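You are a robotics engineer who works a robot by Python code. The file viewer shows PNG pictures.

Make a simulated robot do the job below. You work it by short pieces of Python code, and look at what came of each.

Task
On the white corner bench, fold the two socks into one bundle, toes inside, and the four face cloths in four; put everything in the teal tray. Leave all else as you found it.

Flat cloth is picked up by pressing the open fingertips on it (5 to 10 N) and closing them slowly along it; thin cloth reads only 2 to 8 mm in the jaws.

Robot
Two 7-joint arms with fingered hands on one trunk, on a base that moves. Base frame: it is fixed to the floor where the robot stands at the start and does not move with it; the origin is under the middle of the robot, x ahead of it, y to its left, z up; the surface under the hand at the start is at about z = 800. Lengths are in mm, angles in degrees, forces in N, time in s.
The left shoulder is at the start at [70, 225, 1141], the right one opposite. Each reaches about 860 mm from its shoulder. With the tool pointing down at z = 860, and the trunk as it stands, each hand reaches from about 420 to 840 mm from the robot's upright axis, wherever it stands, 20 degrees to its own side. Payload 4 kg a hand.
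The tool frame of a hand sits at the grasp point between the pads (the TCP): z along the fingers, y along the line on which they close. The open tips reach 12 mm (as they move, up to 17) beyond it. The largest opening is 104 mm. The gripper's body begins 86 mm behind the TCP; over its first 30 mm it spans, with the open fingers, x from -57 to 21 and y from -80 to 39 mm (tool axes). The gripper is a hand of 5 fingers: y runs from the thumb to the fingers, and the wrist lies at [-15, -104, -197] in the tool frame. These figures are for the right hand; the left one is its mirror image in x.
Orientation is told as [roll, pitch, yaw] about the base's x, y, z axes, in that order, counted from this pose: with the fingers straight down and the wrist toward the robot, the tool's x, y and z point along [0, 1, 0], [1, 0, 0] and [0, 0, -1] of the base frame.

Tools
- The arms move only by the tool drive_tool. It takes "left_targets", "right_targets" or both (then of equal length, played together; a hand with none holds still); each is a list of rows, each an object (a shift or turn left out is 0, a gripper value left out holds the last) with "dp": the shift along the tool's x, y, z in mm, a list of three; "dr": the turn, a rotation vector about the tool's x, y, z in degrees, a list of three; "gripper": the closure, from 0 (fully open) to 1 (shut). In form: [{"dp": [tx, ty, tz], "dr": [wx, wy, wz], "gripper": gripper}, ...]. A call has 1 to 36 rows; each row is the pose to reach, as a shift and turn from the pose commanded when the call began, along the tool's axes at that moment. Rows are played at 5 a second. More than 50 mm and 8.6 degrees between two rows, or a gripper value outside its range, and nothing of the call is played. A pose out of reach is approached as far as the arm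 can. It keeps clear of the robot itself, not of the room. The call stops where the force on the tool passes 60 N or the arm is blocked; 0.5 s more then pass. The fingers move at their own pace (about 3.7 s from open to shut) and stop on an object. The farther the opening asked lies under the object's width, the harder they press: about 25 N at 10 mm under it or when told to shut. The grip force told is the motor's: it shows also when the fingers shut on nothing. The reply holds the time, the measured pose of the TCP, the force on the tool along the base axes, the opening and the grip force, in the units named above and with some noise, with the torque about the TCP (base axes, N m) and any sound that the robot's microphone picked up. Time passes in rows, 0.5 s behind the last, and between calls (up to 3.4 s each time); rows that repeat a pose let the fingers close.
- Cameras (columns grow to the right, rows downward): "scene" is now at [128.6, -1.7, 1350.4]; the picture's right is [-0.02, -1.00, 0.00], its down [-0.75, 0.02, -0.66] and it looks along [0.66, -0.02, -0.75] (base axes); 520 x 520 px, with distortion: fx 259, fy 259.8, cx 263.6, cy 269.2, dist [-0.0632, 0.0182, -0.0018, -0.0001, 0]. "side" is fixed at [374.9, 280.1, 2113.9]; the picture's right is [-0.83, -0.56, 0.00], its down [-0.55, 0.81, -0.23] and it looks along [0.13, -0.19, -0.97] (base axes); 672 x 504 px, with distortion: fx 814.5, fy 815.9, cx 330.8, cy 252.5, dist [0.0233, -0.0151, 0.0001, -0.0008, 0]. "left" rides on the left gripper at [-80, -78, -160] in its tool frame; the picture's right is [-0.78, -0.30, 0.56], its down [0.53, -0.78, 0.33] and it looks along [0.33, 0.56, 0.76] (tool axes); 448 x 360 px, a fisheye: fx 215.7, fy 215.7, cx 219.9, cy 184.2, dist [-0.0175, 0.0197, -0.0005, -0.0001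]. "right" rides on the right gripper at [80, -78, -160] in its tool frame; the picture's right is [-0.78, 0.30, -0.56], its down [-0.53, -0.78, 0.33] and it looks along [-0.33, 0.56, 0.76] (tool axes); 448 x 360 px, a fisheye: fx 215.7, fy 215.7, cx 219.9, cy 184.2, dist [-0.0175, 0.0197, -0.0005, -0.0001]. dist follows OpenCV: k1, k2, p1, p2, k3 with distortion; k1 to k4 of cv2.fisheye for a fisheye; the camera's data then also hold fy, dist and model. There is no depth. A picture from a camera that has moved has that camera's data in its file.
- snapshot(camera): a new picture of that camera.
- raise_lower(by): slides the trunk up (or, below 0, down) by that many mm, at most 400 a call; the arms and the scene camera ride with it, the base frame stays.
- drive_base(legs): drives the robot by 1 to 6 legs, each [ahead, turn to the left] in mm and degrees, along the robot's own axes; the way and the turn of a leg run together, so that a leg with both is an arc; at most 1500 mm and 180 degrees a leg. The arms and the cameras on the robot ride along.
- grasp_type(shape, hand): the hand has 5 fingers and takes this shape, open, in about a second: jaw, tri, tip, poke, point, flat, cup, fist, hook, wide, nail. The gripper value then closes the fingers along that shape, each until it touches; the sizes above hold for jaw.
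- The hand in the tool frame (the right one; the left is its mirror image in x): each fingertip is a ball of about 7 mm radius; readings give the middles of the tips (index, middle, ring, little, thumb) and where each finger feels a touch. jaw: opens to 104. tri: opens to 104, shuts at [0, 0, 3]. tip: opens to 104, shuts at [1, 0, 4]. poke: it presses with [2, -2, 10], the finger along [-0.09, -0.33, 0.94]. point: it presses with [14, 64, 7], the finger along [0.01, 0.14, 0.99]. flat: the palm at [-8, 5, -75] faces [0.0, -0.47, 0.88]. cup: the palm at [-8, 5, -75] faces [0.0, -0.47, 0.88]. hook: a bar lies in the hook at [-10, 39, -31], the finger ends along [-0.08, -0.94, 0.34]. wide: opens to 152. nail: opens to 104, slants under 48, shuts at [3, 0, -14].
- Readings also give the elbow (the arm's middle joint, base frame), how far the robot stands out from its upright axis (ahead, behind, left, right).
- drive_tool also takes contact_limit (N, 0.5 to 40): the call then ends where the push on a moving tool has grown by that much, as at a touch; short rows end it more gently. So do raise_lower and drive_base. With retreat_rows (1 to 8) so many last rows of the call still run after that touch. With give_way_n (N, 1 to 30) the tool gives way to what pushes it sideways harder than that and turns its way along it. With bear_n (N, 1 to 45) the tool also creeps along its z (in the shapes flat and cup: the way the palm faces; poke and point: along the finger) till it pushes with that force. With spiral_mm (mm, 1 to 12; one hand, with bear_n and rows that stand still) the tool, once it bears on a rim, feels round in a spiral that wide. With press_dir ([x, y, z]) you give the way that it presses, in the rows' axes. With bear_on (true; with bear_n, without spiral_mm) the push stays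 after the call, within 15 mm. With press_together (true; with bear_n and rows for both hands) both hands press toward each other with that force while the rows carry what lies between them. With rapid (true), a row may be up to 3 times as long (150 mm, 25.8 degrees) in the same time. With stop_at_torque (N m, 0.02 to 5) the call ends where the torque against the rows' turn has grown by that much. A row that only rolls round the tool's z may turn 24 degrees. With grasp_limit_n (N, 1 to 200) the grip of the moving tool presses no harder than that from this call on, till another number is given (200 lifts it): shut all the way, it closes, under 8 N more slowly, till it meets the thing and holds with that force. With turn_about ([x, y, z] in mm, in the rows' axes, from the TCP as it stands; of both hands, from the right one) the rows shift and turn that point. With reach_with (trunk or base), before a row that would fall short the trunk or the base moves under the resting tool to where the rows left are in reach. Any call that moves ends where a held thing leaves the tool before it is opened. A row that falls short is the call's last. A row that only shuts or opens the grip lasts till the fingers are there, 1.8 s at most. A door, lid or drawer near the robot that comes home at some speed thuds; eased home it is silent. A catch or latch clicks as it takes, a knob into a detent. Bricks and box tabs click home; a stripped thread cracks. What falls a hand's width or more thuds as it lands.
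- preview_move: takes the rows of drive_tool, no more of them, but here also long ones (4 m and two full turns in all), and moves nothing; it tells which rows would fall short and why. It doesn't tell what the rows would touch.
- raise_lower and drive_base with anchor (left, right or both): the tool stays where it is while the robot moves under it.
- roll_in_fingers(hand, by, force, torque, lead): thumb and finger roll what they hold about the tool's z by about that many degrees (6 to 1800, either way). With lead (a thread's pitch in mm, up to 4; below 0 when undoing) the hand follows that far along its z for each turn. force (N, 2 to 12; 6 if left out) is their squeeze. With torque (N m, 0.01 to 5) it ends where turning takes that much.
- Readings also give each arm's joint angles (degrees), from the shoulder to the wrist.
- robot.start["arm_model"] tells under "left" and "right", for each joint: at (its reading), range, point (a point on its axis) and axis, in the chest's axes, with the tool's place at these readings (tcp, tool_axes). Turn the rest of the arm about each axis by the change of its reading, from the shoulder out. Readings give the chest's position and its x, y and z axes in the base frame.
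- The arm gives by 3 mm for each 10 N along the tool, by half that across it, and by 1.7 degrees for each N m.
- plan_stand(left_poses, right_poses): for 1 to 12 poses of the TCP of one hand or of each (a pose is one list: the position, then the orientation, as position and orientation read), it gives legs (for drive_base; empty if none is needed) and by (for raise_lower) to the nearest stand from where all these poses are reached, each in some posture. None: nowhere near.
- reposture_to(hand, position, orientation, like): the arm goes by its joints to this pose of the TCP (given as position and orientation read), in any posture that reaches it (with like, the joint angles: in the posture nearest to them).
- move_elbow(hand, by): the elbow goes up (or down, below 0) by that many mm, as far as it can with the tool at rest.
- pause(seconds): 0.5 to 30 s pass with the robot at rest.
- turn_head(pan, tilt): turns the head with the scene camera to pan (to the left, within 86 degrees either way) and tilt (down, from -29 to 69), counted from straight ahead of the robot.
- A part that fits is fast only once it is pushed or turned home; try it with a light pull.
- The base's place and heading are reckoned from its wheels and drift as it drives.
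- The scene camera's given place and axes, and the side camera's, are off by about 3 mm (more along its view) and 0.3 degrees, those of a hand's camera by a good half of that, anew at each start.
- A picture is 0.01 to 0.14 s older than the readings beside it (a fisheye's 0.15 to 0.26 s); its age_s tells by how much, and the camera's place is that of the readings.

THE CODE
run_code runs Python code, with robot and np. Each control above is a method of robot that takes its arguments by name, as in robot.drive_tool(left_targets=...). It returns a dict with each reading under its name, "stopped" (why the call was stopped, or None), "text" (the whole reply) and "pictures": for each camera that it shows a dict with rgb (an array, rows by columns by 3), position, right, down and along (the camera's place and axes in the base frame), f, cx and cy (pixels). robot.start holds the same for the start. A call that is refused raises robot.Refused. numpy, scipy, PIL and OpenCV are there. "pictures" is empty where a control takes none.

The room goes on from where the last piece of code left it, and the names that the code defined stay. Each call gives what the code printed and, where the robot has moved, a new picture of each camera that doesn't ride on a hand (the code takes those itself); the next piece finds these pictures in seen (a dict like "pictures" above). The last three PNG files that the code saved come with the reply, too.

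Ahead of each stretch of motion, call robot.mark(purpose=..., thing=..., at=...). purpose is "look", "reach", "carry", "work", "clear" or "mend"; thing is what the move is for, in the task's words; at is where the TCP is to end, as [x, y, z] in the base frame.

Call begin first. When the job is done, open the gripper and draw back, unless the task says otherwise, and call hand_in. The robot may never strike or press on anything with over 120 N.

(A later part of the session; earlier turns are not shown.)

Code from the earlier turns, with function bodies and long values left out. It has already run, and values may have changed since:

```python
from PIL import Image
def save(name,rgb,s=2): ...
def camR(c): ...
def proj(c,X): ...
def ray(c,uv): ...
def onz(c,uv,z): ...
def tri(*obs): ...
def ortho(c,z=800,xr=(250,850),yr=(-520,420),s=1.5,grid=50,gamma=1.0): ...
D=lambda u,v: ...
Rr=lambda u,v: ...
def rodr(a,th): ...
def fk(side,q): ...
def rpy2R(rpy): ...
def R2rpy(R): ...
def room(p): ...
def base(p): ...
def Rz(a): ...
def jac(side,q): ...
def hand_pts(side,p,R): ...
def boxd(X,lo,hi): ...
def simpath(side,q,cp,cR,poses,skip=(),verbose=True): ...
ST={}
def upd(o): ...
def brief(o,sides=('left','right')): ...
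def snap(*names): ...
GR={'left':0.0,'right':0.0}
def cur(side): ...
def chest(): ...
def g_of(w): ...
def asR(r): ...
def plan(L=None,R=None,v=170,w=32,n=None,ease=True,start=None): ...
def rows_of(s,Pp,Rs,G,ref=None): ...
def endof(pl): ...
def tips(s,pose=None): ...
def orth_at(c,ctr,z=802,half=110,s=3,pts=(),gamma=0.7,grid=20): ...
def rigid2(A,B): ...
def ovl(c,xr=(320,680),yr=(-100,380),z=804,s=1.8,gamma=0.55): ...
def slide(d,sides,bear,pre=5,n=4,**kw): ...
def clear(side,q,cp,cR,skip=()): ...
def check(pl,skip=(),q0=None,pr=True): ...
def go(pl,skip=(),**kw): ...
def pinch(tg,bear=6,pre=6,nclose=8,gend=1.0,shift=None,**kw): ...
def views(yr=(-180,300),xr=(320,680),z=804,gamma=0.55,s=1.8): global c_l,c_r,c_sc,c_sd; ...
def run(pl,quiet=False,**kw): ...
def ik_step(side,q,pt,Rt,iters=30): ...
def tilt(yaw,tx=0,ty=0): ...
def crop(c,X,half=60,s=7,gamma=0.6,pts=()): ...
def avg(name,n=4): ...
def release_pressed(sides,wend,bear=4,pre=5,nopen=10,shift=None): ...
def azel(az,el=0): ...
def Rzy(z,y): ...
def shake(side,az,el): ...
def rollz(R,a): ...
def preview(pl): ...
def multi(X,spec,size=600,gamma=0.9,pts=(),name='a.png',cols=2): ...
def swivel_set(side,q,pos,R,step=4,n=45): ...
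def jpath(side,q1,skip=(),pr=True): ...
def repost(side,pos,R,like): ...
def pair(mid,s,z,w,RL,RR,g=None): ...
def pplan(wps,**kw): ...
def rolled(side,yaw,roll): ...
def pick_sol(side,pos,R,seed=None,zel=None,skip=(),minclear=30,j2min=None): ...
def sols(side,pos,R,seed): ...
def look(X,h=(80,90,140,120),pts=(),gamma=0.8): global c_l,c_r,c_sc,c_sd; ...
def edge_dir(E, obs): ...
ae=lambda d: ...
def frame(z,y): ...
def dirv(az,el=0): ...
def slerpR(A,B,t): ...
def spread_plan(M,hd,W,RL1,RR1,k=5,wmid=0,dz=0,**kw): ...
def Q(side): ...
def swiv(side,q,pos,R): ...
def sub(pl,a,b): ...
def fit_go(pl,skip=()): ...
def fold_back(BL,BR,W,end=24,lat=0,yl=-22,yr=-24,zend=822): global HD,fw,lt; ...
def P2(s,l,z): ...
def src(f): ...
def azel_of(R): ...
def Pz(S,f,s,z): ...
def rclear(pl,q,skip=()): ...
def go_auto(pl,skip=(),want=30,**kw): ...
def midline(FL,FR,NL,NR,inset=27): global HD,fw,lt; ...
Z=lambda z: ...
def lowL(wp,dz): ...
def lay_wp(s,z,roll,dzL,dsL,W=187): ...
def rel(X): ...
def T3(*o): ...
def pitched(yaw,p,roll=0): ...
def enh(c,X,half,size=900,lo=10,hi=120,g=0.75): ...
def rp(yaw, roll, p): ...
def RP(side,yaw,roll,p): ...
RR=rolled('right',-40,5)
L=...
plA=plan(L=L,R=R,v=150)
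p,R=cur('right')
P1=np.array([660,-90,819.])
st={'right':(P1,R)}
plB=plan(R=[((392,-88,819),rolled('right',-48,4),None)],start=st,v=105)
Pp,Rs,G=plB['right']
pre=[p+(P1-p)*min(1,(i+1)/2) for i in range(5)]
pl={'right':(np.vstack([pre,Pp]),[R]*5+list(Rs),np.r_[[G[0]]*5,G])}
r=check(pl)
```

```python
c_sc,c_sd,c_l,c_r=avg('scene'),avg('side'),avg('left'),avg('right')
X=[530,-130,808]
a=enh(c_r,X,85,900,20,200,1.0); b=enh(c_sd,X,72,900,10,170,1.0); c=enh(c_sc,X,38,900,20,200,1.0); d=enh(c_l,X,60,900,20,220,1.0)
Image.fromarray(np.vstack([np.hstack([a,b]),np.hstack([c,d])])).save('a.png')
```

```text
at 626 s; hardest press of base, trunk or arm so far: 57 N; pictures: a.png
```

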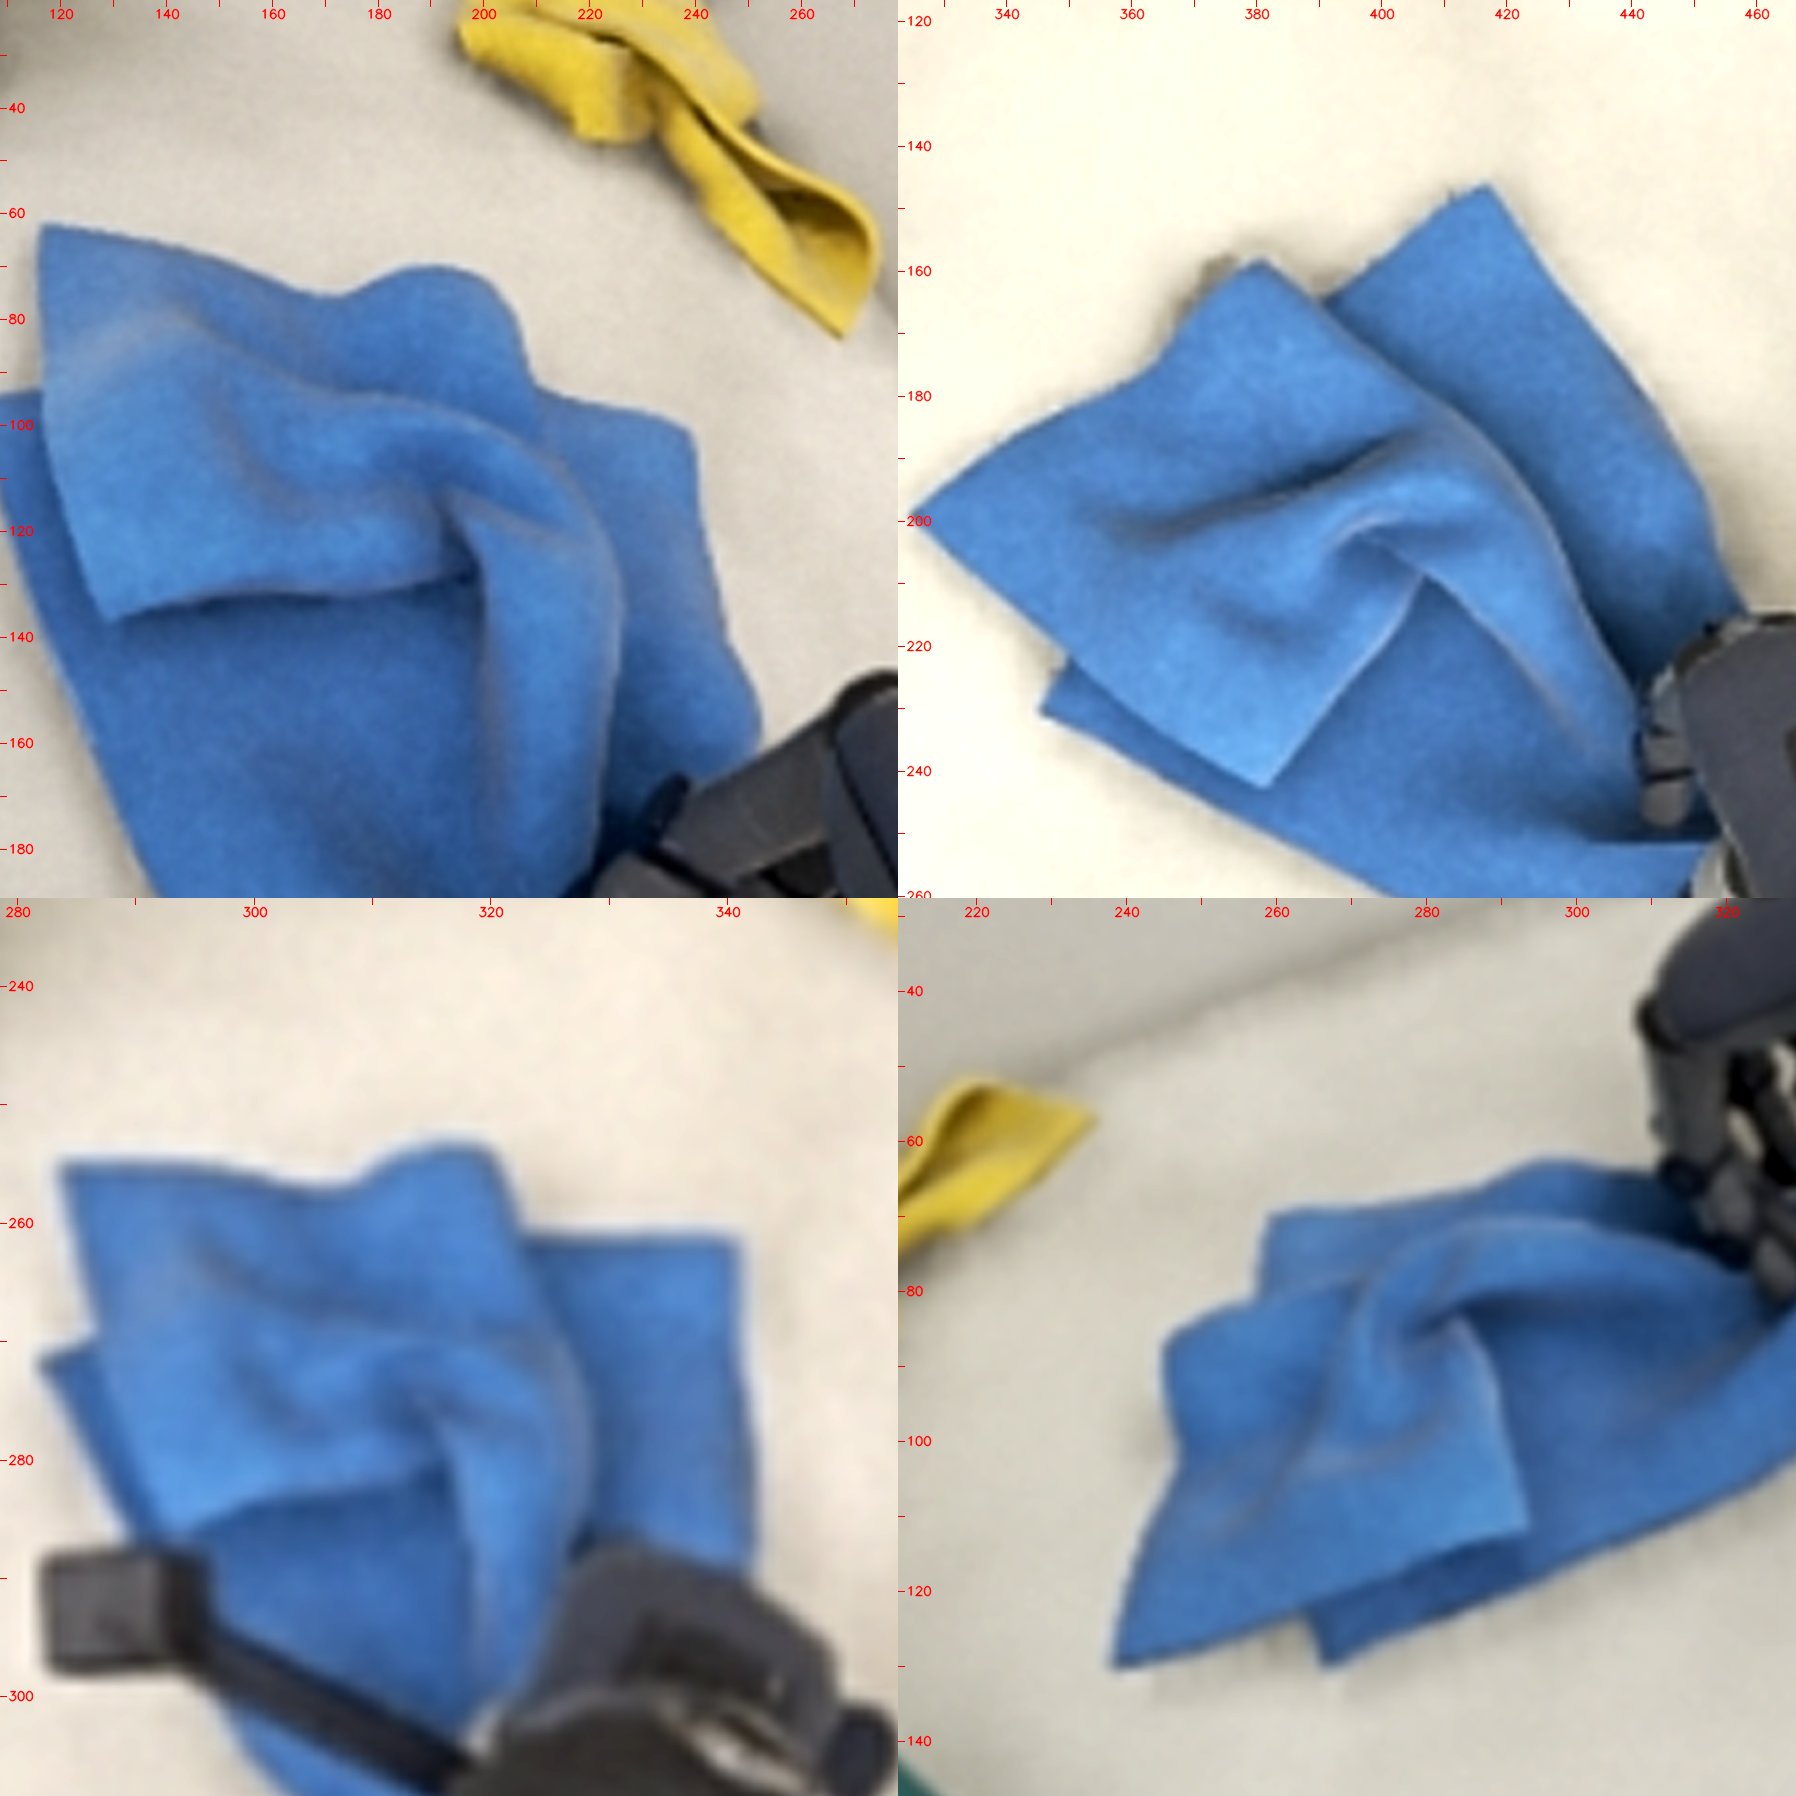

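```python
print('A',tri((c_sd,(325,199)),(c_sc,(283.5,254.5)),(c_r,(116,62)),(c_l,(238,130))))
print('C',tri((c_sd,(417,146)),(c_sc,(341,261)),(c_r,(239,100.5)),(c_l,(259,70))))
RL=rolled('left',-56,3); RR=rolled('right',-52,4)
L=[((578,90,935),slerpR(cur('left')[1],RL,0.4),g_of(40)),((586,-35,885),RL,g_of(33)),((590,-70,834),RL,g_of(31))]
R=[((396,-92,850),rolled('right',-50,4),g_of(28)),((415,-150,872),rolled('right',-54,4),g_of(36)),((440,-190,872),rolled('right',-56,4),g_of(42))]
plA=plan(L=L,R=R,v=150); r=check(plA)
st={'left':(np.array([590,-70,815.]),RL),'right':(np.array(R[-1][0],float),R[-1][1])}
L2=[((578,-45,845),rolled('left',-48,8),None),((545,5,858),rolled('left',-35,16),None),((545,8,858),rolled('left',-33,18),None)]
R2=[((455,-192,872),rolled('right',-56,4),None),((505,-190,860),RR,None),((527,-188,832),RR,None)]
r2=check(plan(L=L2,R=R2,start=st,v=100),q0=r)
```

```text
A (array([620.4, -51.3, 801.5]), [0.8, 0.9, 0.9, 0.4])
C (array([ 543.2, -218. ,  804.2]), [1.4, 1.1, 0.3, 0.5])
left rows 12 maxerr 0.0 q [37, 5, -42, 69, 27, -58, 6] elb [ 392.  296. 1018.] worst ('trayF', 9, 7) min|j6| 58
right rows 12 maxerr 0.2 q [29, 32, -50, 107, 7, -92, 82] elb [  80. -254. 1028.] worst ('wallR', 6, 11) min|j6| 91
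hands gap min 0 at 9 NOT OK
left rows 9 maxerr 0.1 q [18, 13, -31, 98, 20, -66, 30] elb [328. 379. 972.] worst ('counter', -12, 7) min|j6| 57
right rows 9 maxerr 0.1 q [36, 22, -53, 84, 6, -79, 77] elb [ 145. -221. 1029.] worst ('wallR', 6, 0) min|j6| 79
hands gap min 11 at 2 NOT OK
at 626 s; hardest press of base, trunk or arm so far: 57 N; pictures: none, as the robot has not moved
```

```python
RL=rolled('left',-54,6)
L=[((572,90,940),slerpR(cur('left')[1],RL,0.4),g_of(40)),((584,-40,890),RL,g_of(33)),((590,-71,834),RL,g_of(31))]
plA=plan(L=L,v=150); r=check(plA)
for (P,y,ro) in [((555,5,860),-52,12),((560,5,875),-50,15),((550,10,880),-56,15)]:
  for yr,rr in [(-52,4),(-58,2)]:
    RR=rolled('right',yr,rr)
    st={'left':(np.array([590,-71,815.]),RL),'right':cur('right')}
    L2=[((582,-52,845),slerpR(RL,rolled('left',y,ro),0.3),None),(np.array(P)+[5,-8,0],rolled('left',y,ro),None),(P,rolled('left',y,ro),None),(P,rolled('left',y,ro),None)]
    R2=[((396,-92,848),cur('right')[1],g_of(28)),((445,-150,878),RR,g_of(36)),((508,-186,862),RR,g_of(42)),((527,-190,832),RR,g_of(42))]
    print(P,y,ro,yr,rr); r2=check(plan(L=L2,R=R2,start=st,v=110),q0=r)
```

```text
left rows 12 maxerr 0.0 q [37, 5, -41, 69, 28, -58, 7] elb [ 391.  297. 1018.] worst ('trayF', 12, 7) min|j6| 58
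hands gap min 67 at 10 OK
(555, 5, 860) -52 12 -52 4
left rows 12 maxerr 0.2 q [27, 17, -36, 91, 34, -65, 11] elb [371. 380. 995.] worst ('trayF', 10, 2) min|j6| 56
right rows 12 maxerr 0.1 q [37, 22, -53, 84, 6, -78, 77] elb [ 145. -222. 1030.] worst ('wallR', 19, 5) min|j6| 78
hands gap min 8 at 4 OK
(555, 5, 860) -52 12 -58 2
left rows 12 maxerr 0.2 q [27, 17, -36, 91, 34, -65, 11] elb [371. 380. 995.] worst ('trayF', 10, 2) min|j6| 56
right rows 12 maxerr 0.1 q [37, 19, -53, 82, 4, -84, 80] elb [ 158. -209. 1028.] worst ('wallR', 31, 4) min|j6| 84
hands gap min -2 at 4 NOT OK
(560, 5, 875) -50 15 -52 4
left rows 12 maxerr 0.2 q [27, 17, -34, 92, 36, -67, 12] elb [374. 379. 996.] worst ('trayF', 9, 2) min|j6| 56
right rows 12 maxerr 0.1 q [37, 22, -53, 84, 6, -78, 77] elb [ 145. -222. 1030.] worst ('wallR', 19, 5) min|j6| 78
hands gap min 16 at 4 OK
(560, 5, 875) -50 15 -58 2
left rows 12 maxerr 0.2 q [27, 17, -34, 92, 36, -67, 12] elb [374. 379. 996.] worst ('trayF', 9, 2) min|j6| 56
right rows 12 maxerr 0.1 q [37, 19, -53, 82, 4, -84, 80] elb [ 158. -209. 1028.] worst ('wallR', 31, 4) min|j6| 84
hands gap min 6 at 4 OK
(550, 10, 880) -56 15 -52 4
left rows 12 maxerr 0.2 q [28, 18, -34, 93, 42, -68, 7] elb [ 379.  386. 1000.] worst ('trayF', 10, 2) min|j6| 56
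right rows 12 maxerr 0.1 q [37, 22, -53, 84, 6, -78, 77] elb [ 145. -222. 1030.] worst ('wallR', 19, 5) min|j6| 78
hands gap min 20 at 4 OK
(550, 10, 880) -56 15 -58 2
left rows 12 maxerr 0.2 q [28, 18, -34, 93, 42, -68, 7] elb [ 379.  386. 1000.] worst ('trayF', 10, 2) min|j6| 56
right rows 12 maxerr 0.1 q [37, 19, -53, 82, 4, -84, 80] elb [ 158. -209. 1028.] worst ('wallR', 31, 4) min|j6| 84
hands gap min 12 at 4 OK
at 626 s; hardest press of base, trunk or arm so far: 57 N; pictures: none, as the robot has not moved
```

```python
L=[((564,90,945),slerpR(cur('left')[1],RL,0.4),g_of(40)),((578,-42,895),RL,g_of(33)),((590,-72,832),RL,g_of(31))]
robot.mark(purpose='reach',thing='blue face cloth',at=[590,-72,815])
o=go(plan(L=L,v=150))
T=tips('left'); T[:,2]=808; print(T.round())
look([590,-70,808],h=(40,60,70,60),pts=T[[0,1,4]])
```

```text
left rows 12 maxerr 0.0 q [37, 5, -41, 68, 28, -57, 7] elb [ 392.  296. 1018.] worst ('trayF', 20, 7) min|j6| 57
hands gap min 67 at 10 OK
t 628.6 stopped: None
  left [589.5, -72.9, 831.8] [-6.4, -0.1, -54.0] F [-0.9, 1.0, 0.7] w 32.6 gf 0.2 q [38, 7, -45, 68, 31, -56, 9] elb [400.0, 301.1, 1024.0]
  * left joints allow a turn about the tool's z of: [60.0, -70.0]
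  * hardest press of base, trunk or arm so far: 57 N
  * stops so far: 2
[[598. -95. 808.]
 [612. -85. 808.]
 [625. -76. 808.]
 [641. -68. 808.]
 [574. -53. 808.]]
at 629 s; hardest press of base, trunk or arm so far: 57 N; pictures: scene, side, a.png
```

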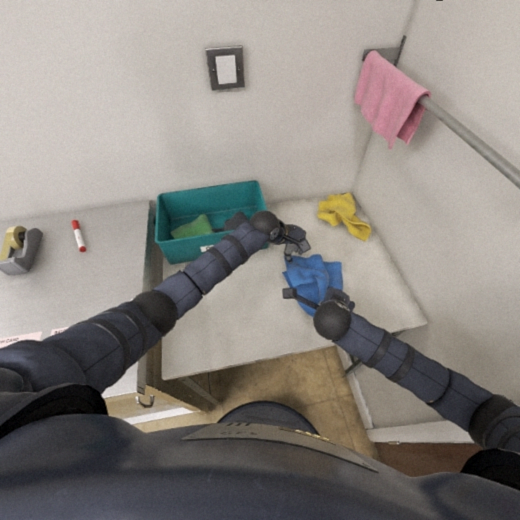

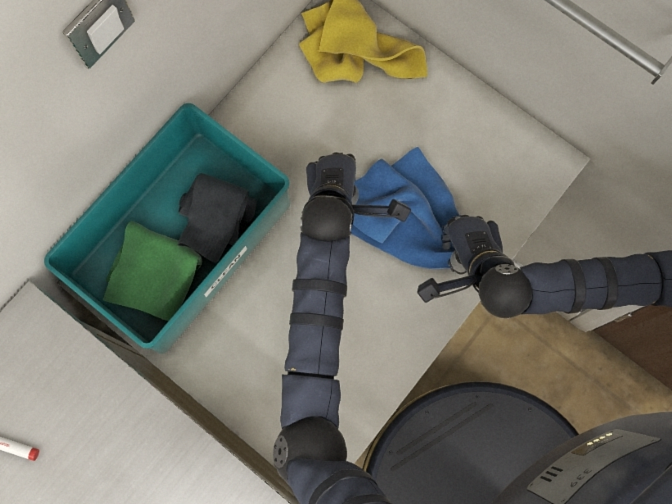

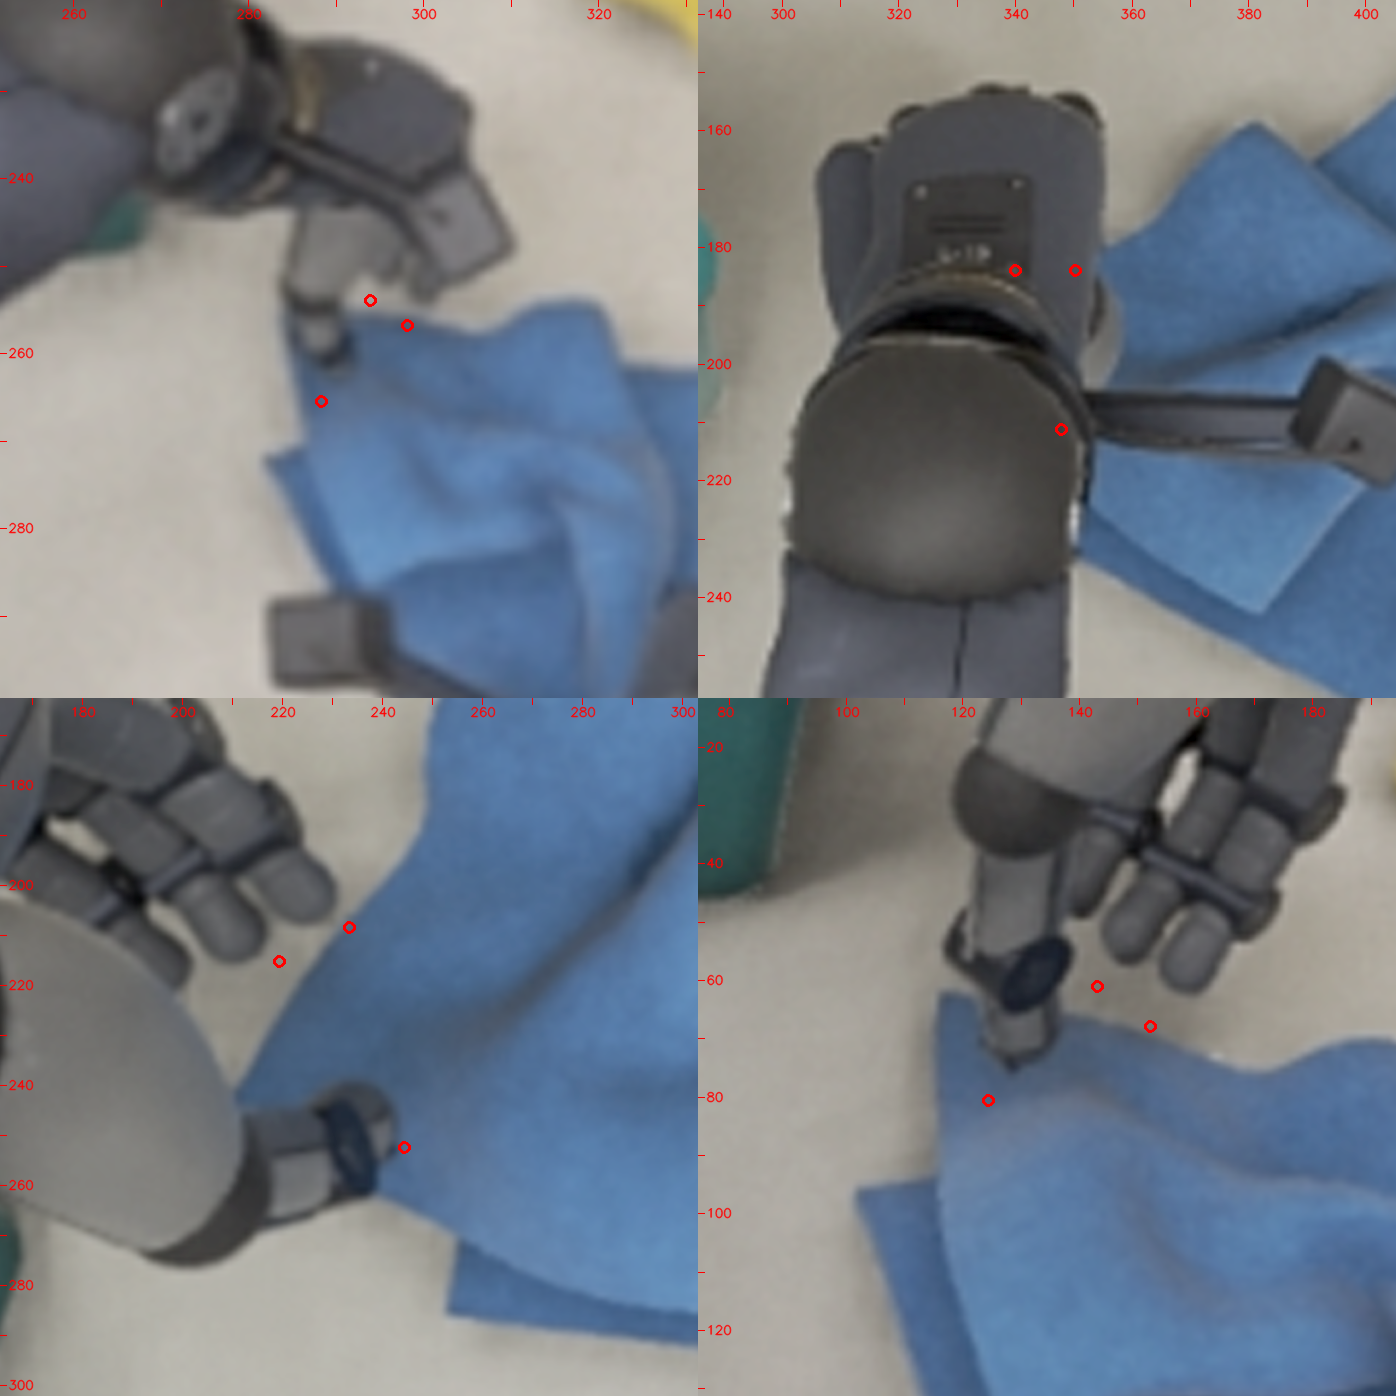

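```python
o=pinch({'left':[587,-70,817]},bear=7,pre=6,nclose=8,grasp_limit_n=15)
look([590,-70,808],h=(40,60,70,60))
```

```text
t 632.7 stopped: None
  left [586.8, -71.8, 812.3] [-6.3, -0.4, -54.1] F [-0.7, 0.4, 7.0] w 10.7 gf 14.6 q [37, 6, -45, 66, 30, -53, 8] elb [395.0, 300.0, 1020.0]
  * left_mean force: [0.51, 0.77, 6.64]
  * right_mean force: [2.11, -1.36, 6.22]
  * left joints allow a turn about the tool's z of: [60.0, -60.0]
  * hardest press of base, trunk or arm so far: 57 N
  * stops so far: 2
at 633 s; hardest press of base, trunk or arm so far: 57 N; pictures: scene, side, a.png
```

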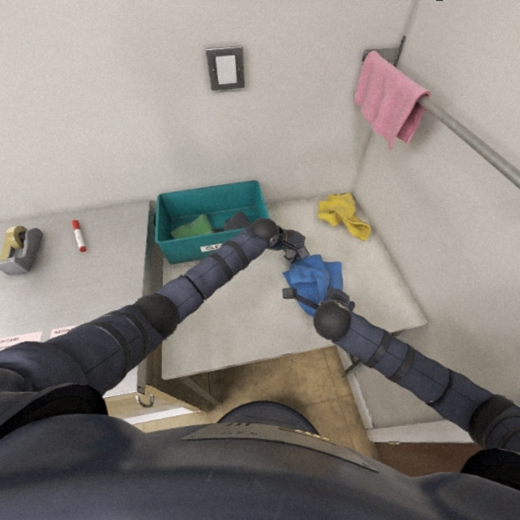

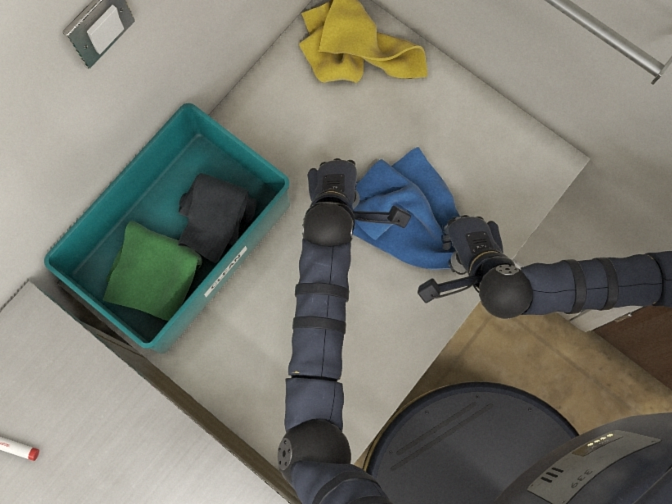

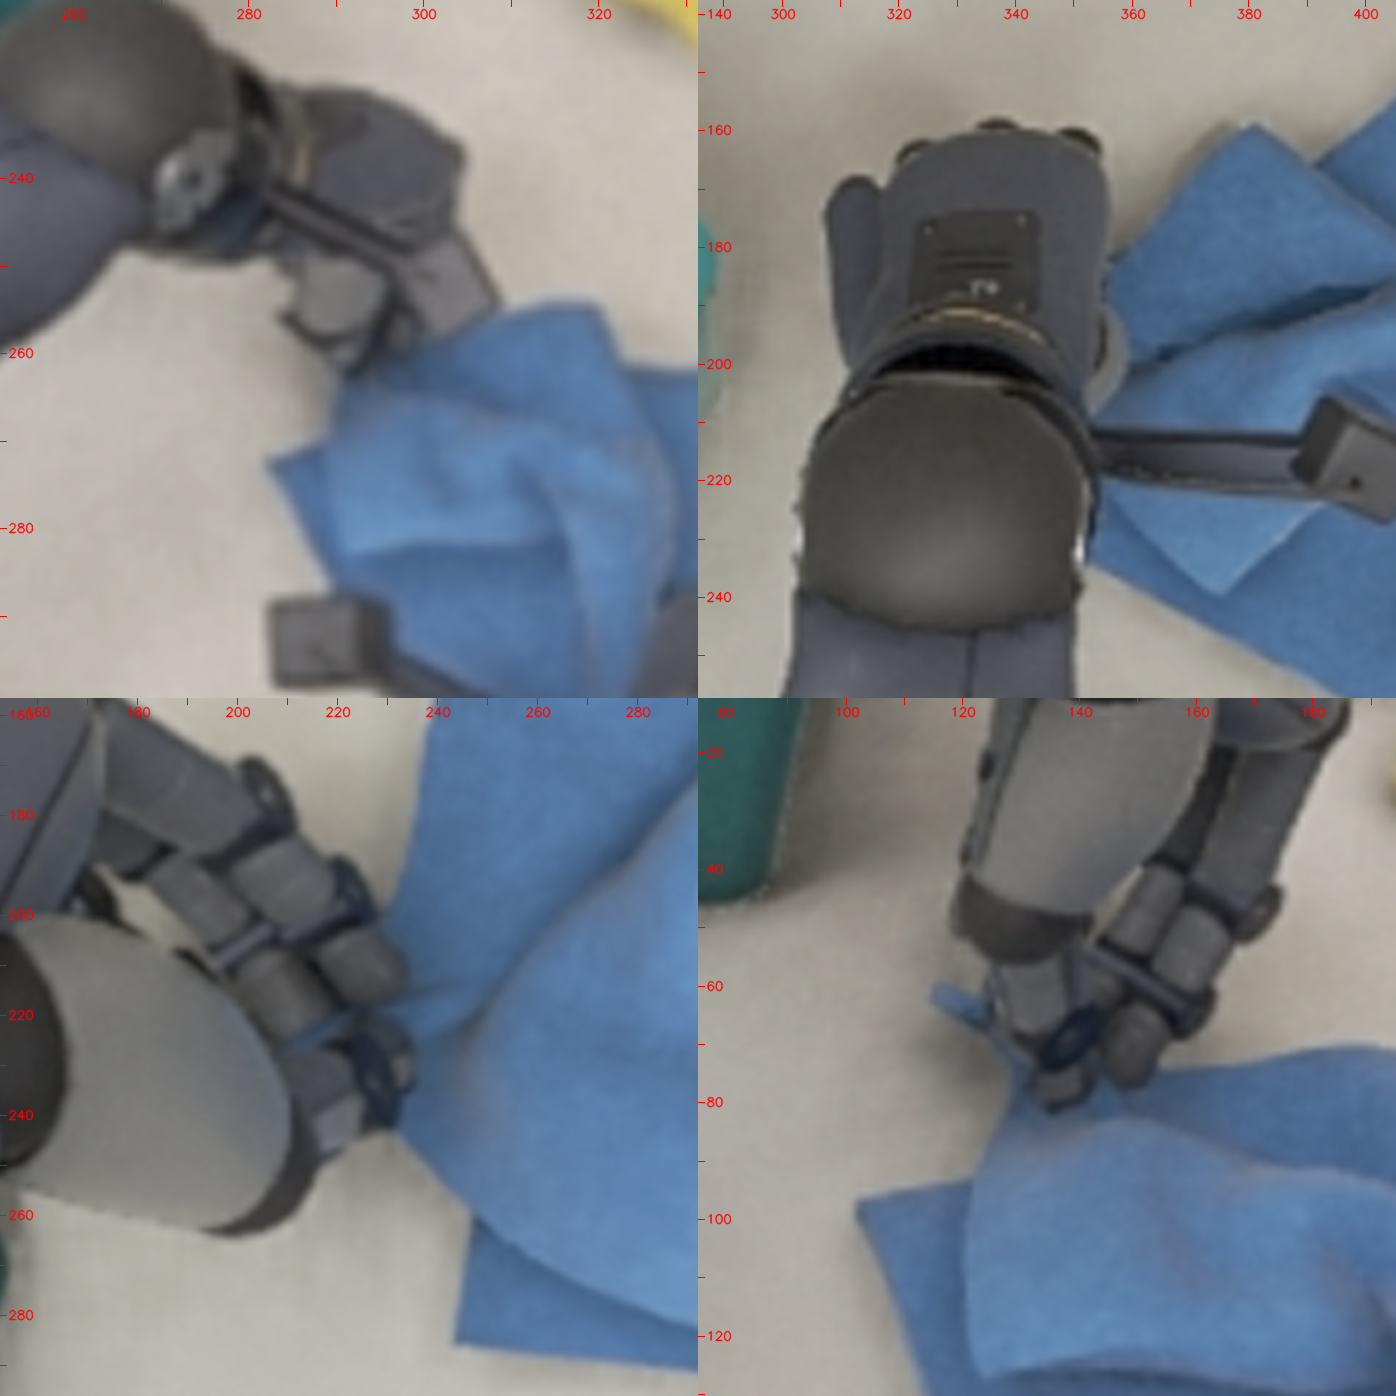

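```python
RR=rolled('right',-52,4); RL2=rolled('left',-54,17)
L2=[((582,-58,845),slerpR(RL,RL2,0.35),1.0),((562,-18,876),RL2,1.0),((558,-10,880),RL2,1.0)]
R2=[((396,-92,848),cur('right')[1],g_of(28)),((440,-150,878),RR,g_of(36)),((508,-180,858),RR,g_of(42))]
robot.mark(purpose='reach',thing='blue face cloth',at=[508,-180,858])
o=go(plan(L=L2,R=R2,v=110))
views(yr=(-280,120),xr=(330,700),z=806,gamma=0.8,s=2.2)
```

```text
left rows 11 maxerr 0.1 q [31, 18, -38, 88, 44, -64, 10] elb [ 393.  376. 1011.] worst ('trayF', 9, 3) min|j6| 54
right rows 11 maxerr 0.1 q [36, 24, -53, 92, 7, -84, 77] elb [ 133. -230. 1031.] worst ('wallR', 18, 5) min|j6| 84
hands gap min 19 at 4 OK
t 635.5 stopped: stopped in row 11 (left hand): the held thing left the tool; the commanded pose is now the measured one
  left [557.7, -9.0, 875.0] [-16.7, 0.6, -53.7] F [1.0, 0.4, -1.1] w 0.7 gf 0.0 q [31, 18, -38, 88, 43, -64, 11] elb [392.0, 376.0, 1009.0]
  right [508.2, -180.2, 852.7] [4.0, 0.5, -52.2] F [0.0, 0.2, -1.3] w 40.3 gf 0.2 q [36, 24, -53, 92, 7, -84, 77] elb [134.0, -230.0, 1030.0]
  * left joints allow a turn about the tool's z of: [100.0, -100.0]
  * right joints allow a turn about the tool's z of: [120.0, -170.0]
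  * hardest press of base, trunk or arm so far: 57 N
  * stops so far: 2
  * stopped in row 11 (left hand): the held thing left the tool; the commanded pose is now the measured one
Traceback (most recent call last):
  File "code281", line 5, in <module>
    o=go(plan(L=L2,R=R2,v=110))
  File "code19", line 39, in go
    if o['stopped'] and not kw.get('contact_limit'): raise RuntimeError('stopped: '+o['stopped'])
                                                     ^^^^^^^^^^^^^^^^^^^^^^^^^^^^^^^^^^^^^^^^^^^^
RuntimeError: stopped: stopped in row 11 (left hand): the held thing left the tool; the commanded pose is now the measured one
at 636 s; hardest press of base, trunk or arm so far: 57 N; pictures: scene, side
```

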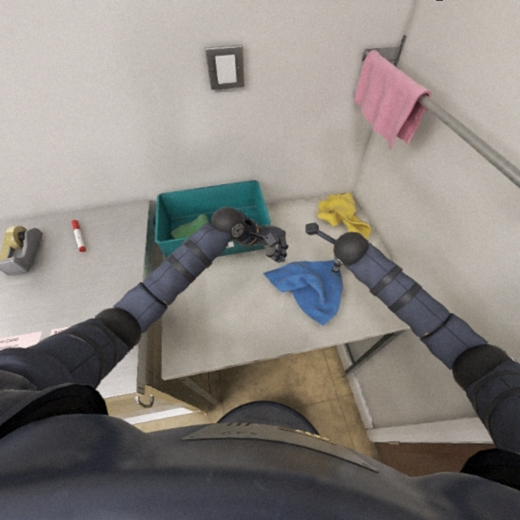

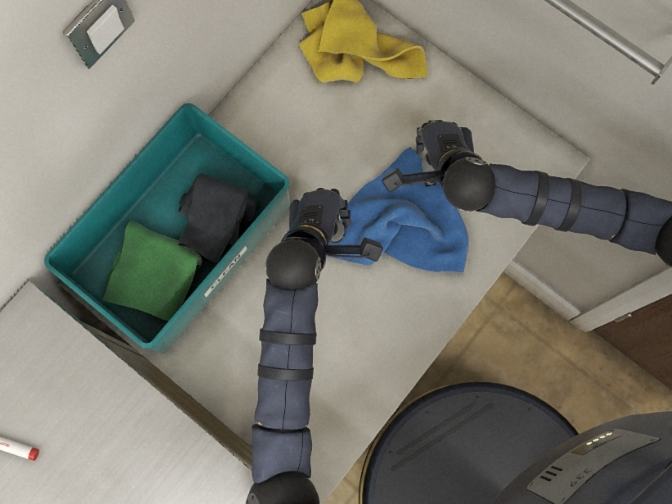

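```python
views(yr=(-280,120),xr=(330,700),z=806,gamma=0.8,s=2.2)
print(GR, ST['left_fingertips'])
```

```text
{'left': 1.0, 'right': 0.5961538461538461} [[-7.4, 8.1, 4.7], [11.0, 6.8, 3.3], [27.9, 2.6, 1.0], [43.3, 5.9, -12.0], [0.0, -1.8, 1.6]]
at 636 s; hardest press of base, trunk or arm so far: 57 N; pictures: hands.png, o1.png
```

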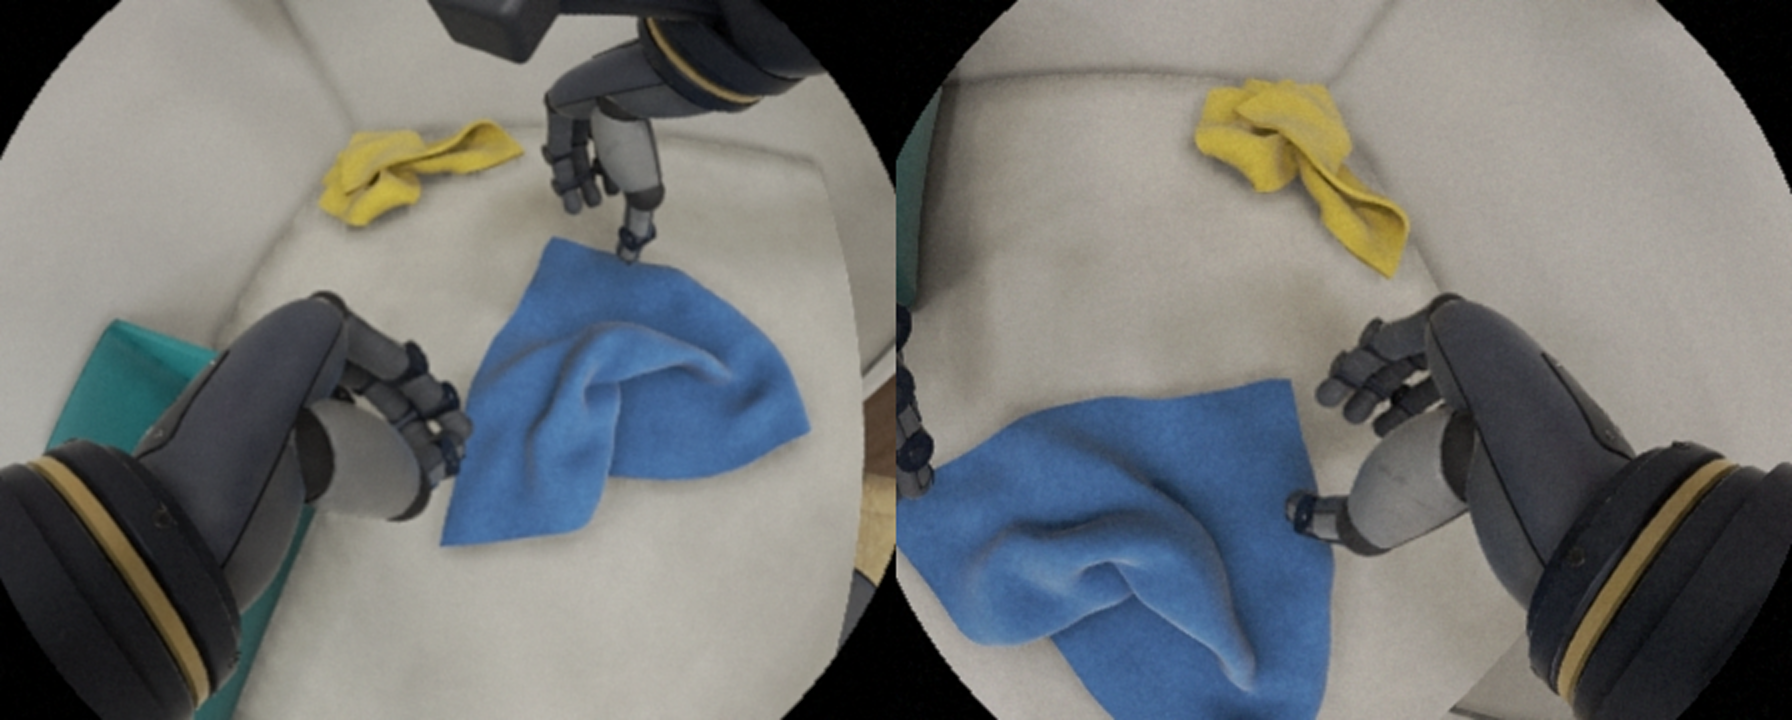

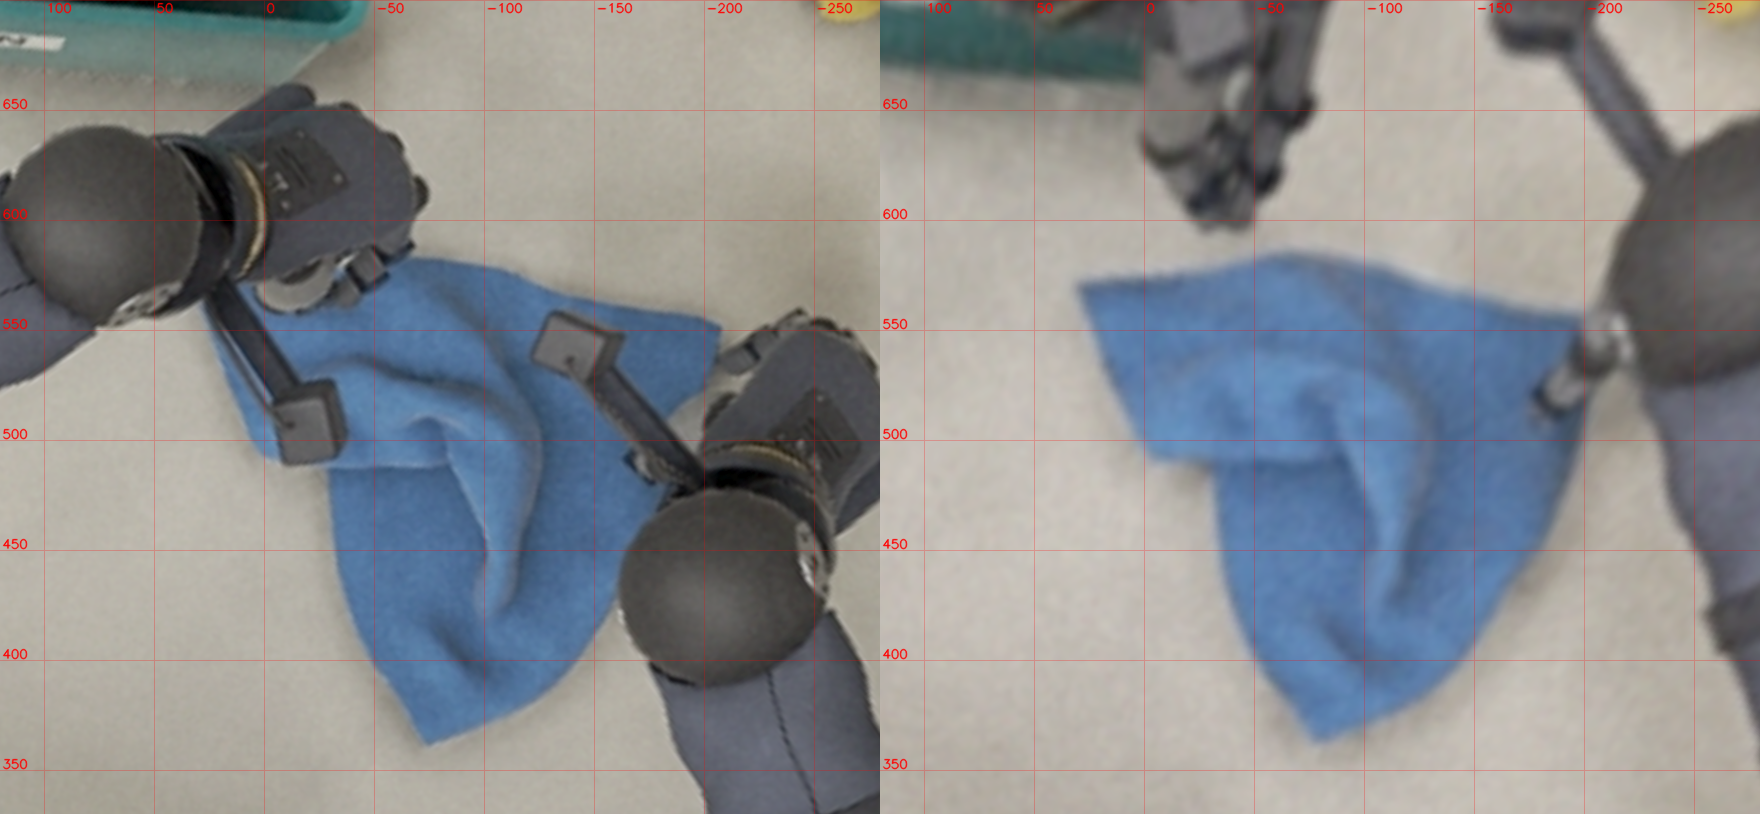

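```python
print('A',tri((c_sc,(264.5,273)),(c_l,(220.5,272.5))), onz(c_l,(220.5,272.5),803))
p,R=cur('left')
for s,e in swiv('left',Q('left'),p,R)[::2]: print(np.round(s).astype(int).tolist(),np.round(e))
for yaw in (-25,-15,-5):
    RL=rolled('left',yaw,4)
    L=[((548,0,870),slerpR(R,RL,0.6),g_of(30)),((543,-5,835),RL,g_of(46)),((543,-5,815),RL,g_of(46))]
    print(yaw); r=check(plan(L=L,v=120))
```

```text
A (array([567.4,  30.1, 812.3]), [1.2, 3.2]) [572.69056224  33.20194479 803.        ]
[22, -4, -10, 88, 25, -78, -11] [310. 288. 974.]
[22, -1, -14, 88, 27, -77, -8] [320. 301. 975.]
[23, 2, -17, 88, 30, -76, -5] [330. 313. 977.]
[24, 5, -20, 88, 32, -74, -2] [340. 325. 980.]
[25, 8, -24, 88, 35, -72, 0] [350. 337. 984.]
[26, 10, -27, 88, 37, -70, 3] [361. 348. 989.]
[28, 13, -31, 88, 39, -68, 6] [371. 358. 995.]
[29, 15, -34, 88, 41, -66, 8] [ 382.  367. 1002.]
[33, 20, -42, 88, 45, -62, 13] [ 402.  383. 1018.]
[37, 24, -49, 88, 48, -58, 18] [ 422.  396. 1036.]
[42, 27, -57, 88, 51, -54, 22] [ 440.  405. 1057.]
[47, 30, -65, 88, 54, -49, 27] [ 457.  410. 1078.]
[53, 31, -74, 88, 56, -45, 31] [ 472.  412. 1101.]
[58, 32, -82, 88, 58, -41, 35] [ 485.  412. 1124.]
[64, 33, -90, 88, 60, -36, 39] [ 496.  408. 1147.]
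[70, 32, -99, 88, 61, -32, 44] [ 506.  402. 1170.]
[75, 31, -107, 88, 62, -27, 49] [ 513.  394. 1193.]
[80, 30, -115, 88, 62, -23, 54] [ 519.  382. 1216.]
[85, 27, -122, 88, 60, -19, 61] [ 522.  370. 1237.]
[89, 25, -128, 88, 57, -15, 69] [ 523.  357. 1254.]
[91, 23, -133, 88, 52, -12, 77] [ 523.  345. 1268.]
[93, 21, -136, 88, 46, -10, 86] [ 523.  336. 1277.]
[95, 20, -139, 88, 39, -9, 95] [ 522.  329. 1284.]
[96, 19, -141, 88, 31, -8, 104] [ 521.  323. 1290.]
[97, 18, -142, 88, 24, -7, 113] [ 520.  318. 1294.]
[97, 17, -144, 88, 16, -7, 122] [ 519.  314. 1298.]
[98, 16, -145, 88, 8, -6, 131] [ 518.  309. 1301.]
[98, 15, -146, 88, 0, -6, 140] [ 517.  305. 1304.]
[99, 15, -147, 88, -6, -6, 147] [ 516.  303. 1306.]
-25
left rows 9 maxerr 0.1 q [22, 9, -43, 90, -1, -70, 46] elb [336. 348. 976.] worst ('counter', -5, 8) min|j6| 65
hands gap min 19 at 6 NOT OK
-15
left rows 10 maxerr 0.2 q [23, 7, -45, 89, -7, -75, 56] elb [332. 335. 975.] worst ('counter', -2, 9) min|j6| 65
hands gap min 3 at 7 NOT OK
-5
left rows 11 maxerr 0.1 q [25, 7, -49, 87, -10, -81, 69] elb [341. 325. 981.] worst ('counter', -1, 6) min|j6| 65
hands gap min -7 at 8 NOT OK
at 636 s; hardest press of base, trunk or arm so far: 57 N; pictures: none, as the robot has not moved
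```

```python
print('C',onz(c_r,(197,189.5),803),onz(c_l,(277,118.5),803))
RR=rolled('right',-47,4)
RLw=shake('left',-112,-45)
L=[((548,40,905),slerpR(cur('left')[1],RLw,0.3),g_of(15)),((520,125,965),slerpR(cur('left')[1],RLw,0.75),g_of(36))]
R=[((516,-174,845),slerpR(cur('right')[1],RR,0.6),g_of(44)),((522,-168,828),RR,g_of(46))]
robot.mark(purpose='mend',thing='blue face cloth',at=[522,-168,815])
o=go(plan(L=L,R=R,v=130))
T=tips('right'); T[:,2]=805; print(T.round())
look([530,-180,808],h=(40,60,70,70),pts=T[[0,1,4]])
```

```text
C [ 550.47684142 -209.84913269  803.        ] [ 551.24609457 -209.02290976  803.        ]
left rows 8 maxerr 0.1 q [5, 35, -12, 121, 52, -62, 35] elb [ 307.  520. 1003.] worst ('counter', 14, 3) min|j6| 62
right rows 8 maxerr 0.0 q [36, 22, -55, 87, 7, -77, 75] elb [ 140. -222. 1026.] worst ('wallR', 34, 0) min|j6| 77
hands gap min 74 at 0 OK
t 637.6 stopped: None
  left [519.4, 125.2, 965.5] [-38.1, -1.2, -29.9] F [0.8, 0.6, 0.7] w 35.9 gf 0.1 q [4, 35, -12, 121, 53, -63, 35] elb [307.0, 520.0, 1003.0]
  right [522.0, -167.8, 828.4] [4.0, 0.3, -47.3] F [0.6, 0.4, -0.9] w 44.8 gf 0.0 q [35, 22, -54, 87, 7, -77, 75] elb [140.0, -221.0, 1026.0]
  * left joints allow a turn about the tool's z of: [200.0, -130.0]
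  * right joints allow a turn about the tool's z of: [100.0, -150.0]
  * hardest press of base, trunk or arm so far: 57 N
  * stops so far: 2
[[ 547. -185.  805.]
 [ 535. -196.  805.]
 [ 523. -209.  805.]
 [ 511. -221.  805.]
 [ 501. -145.  805.]]
at 638 s; hardest press of base, trunk or arm so far: 57 N; pictures: scene, side, a.png
```

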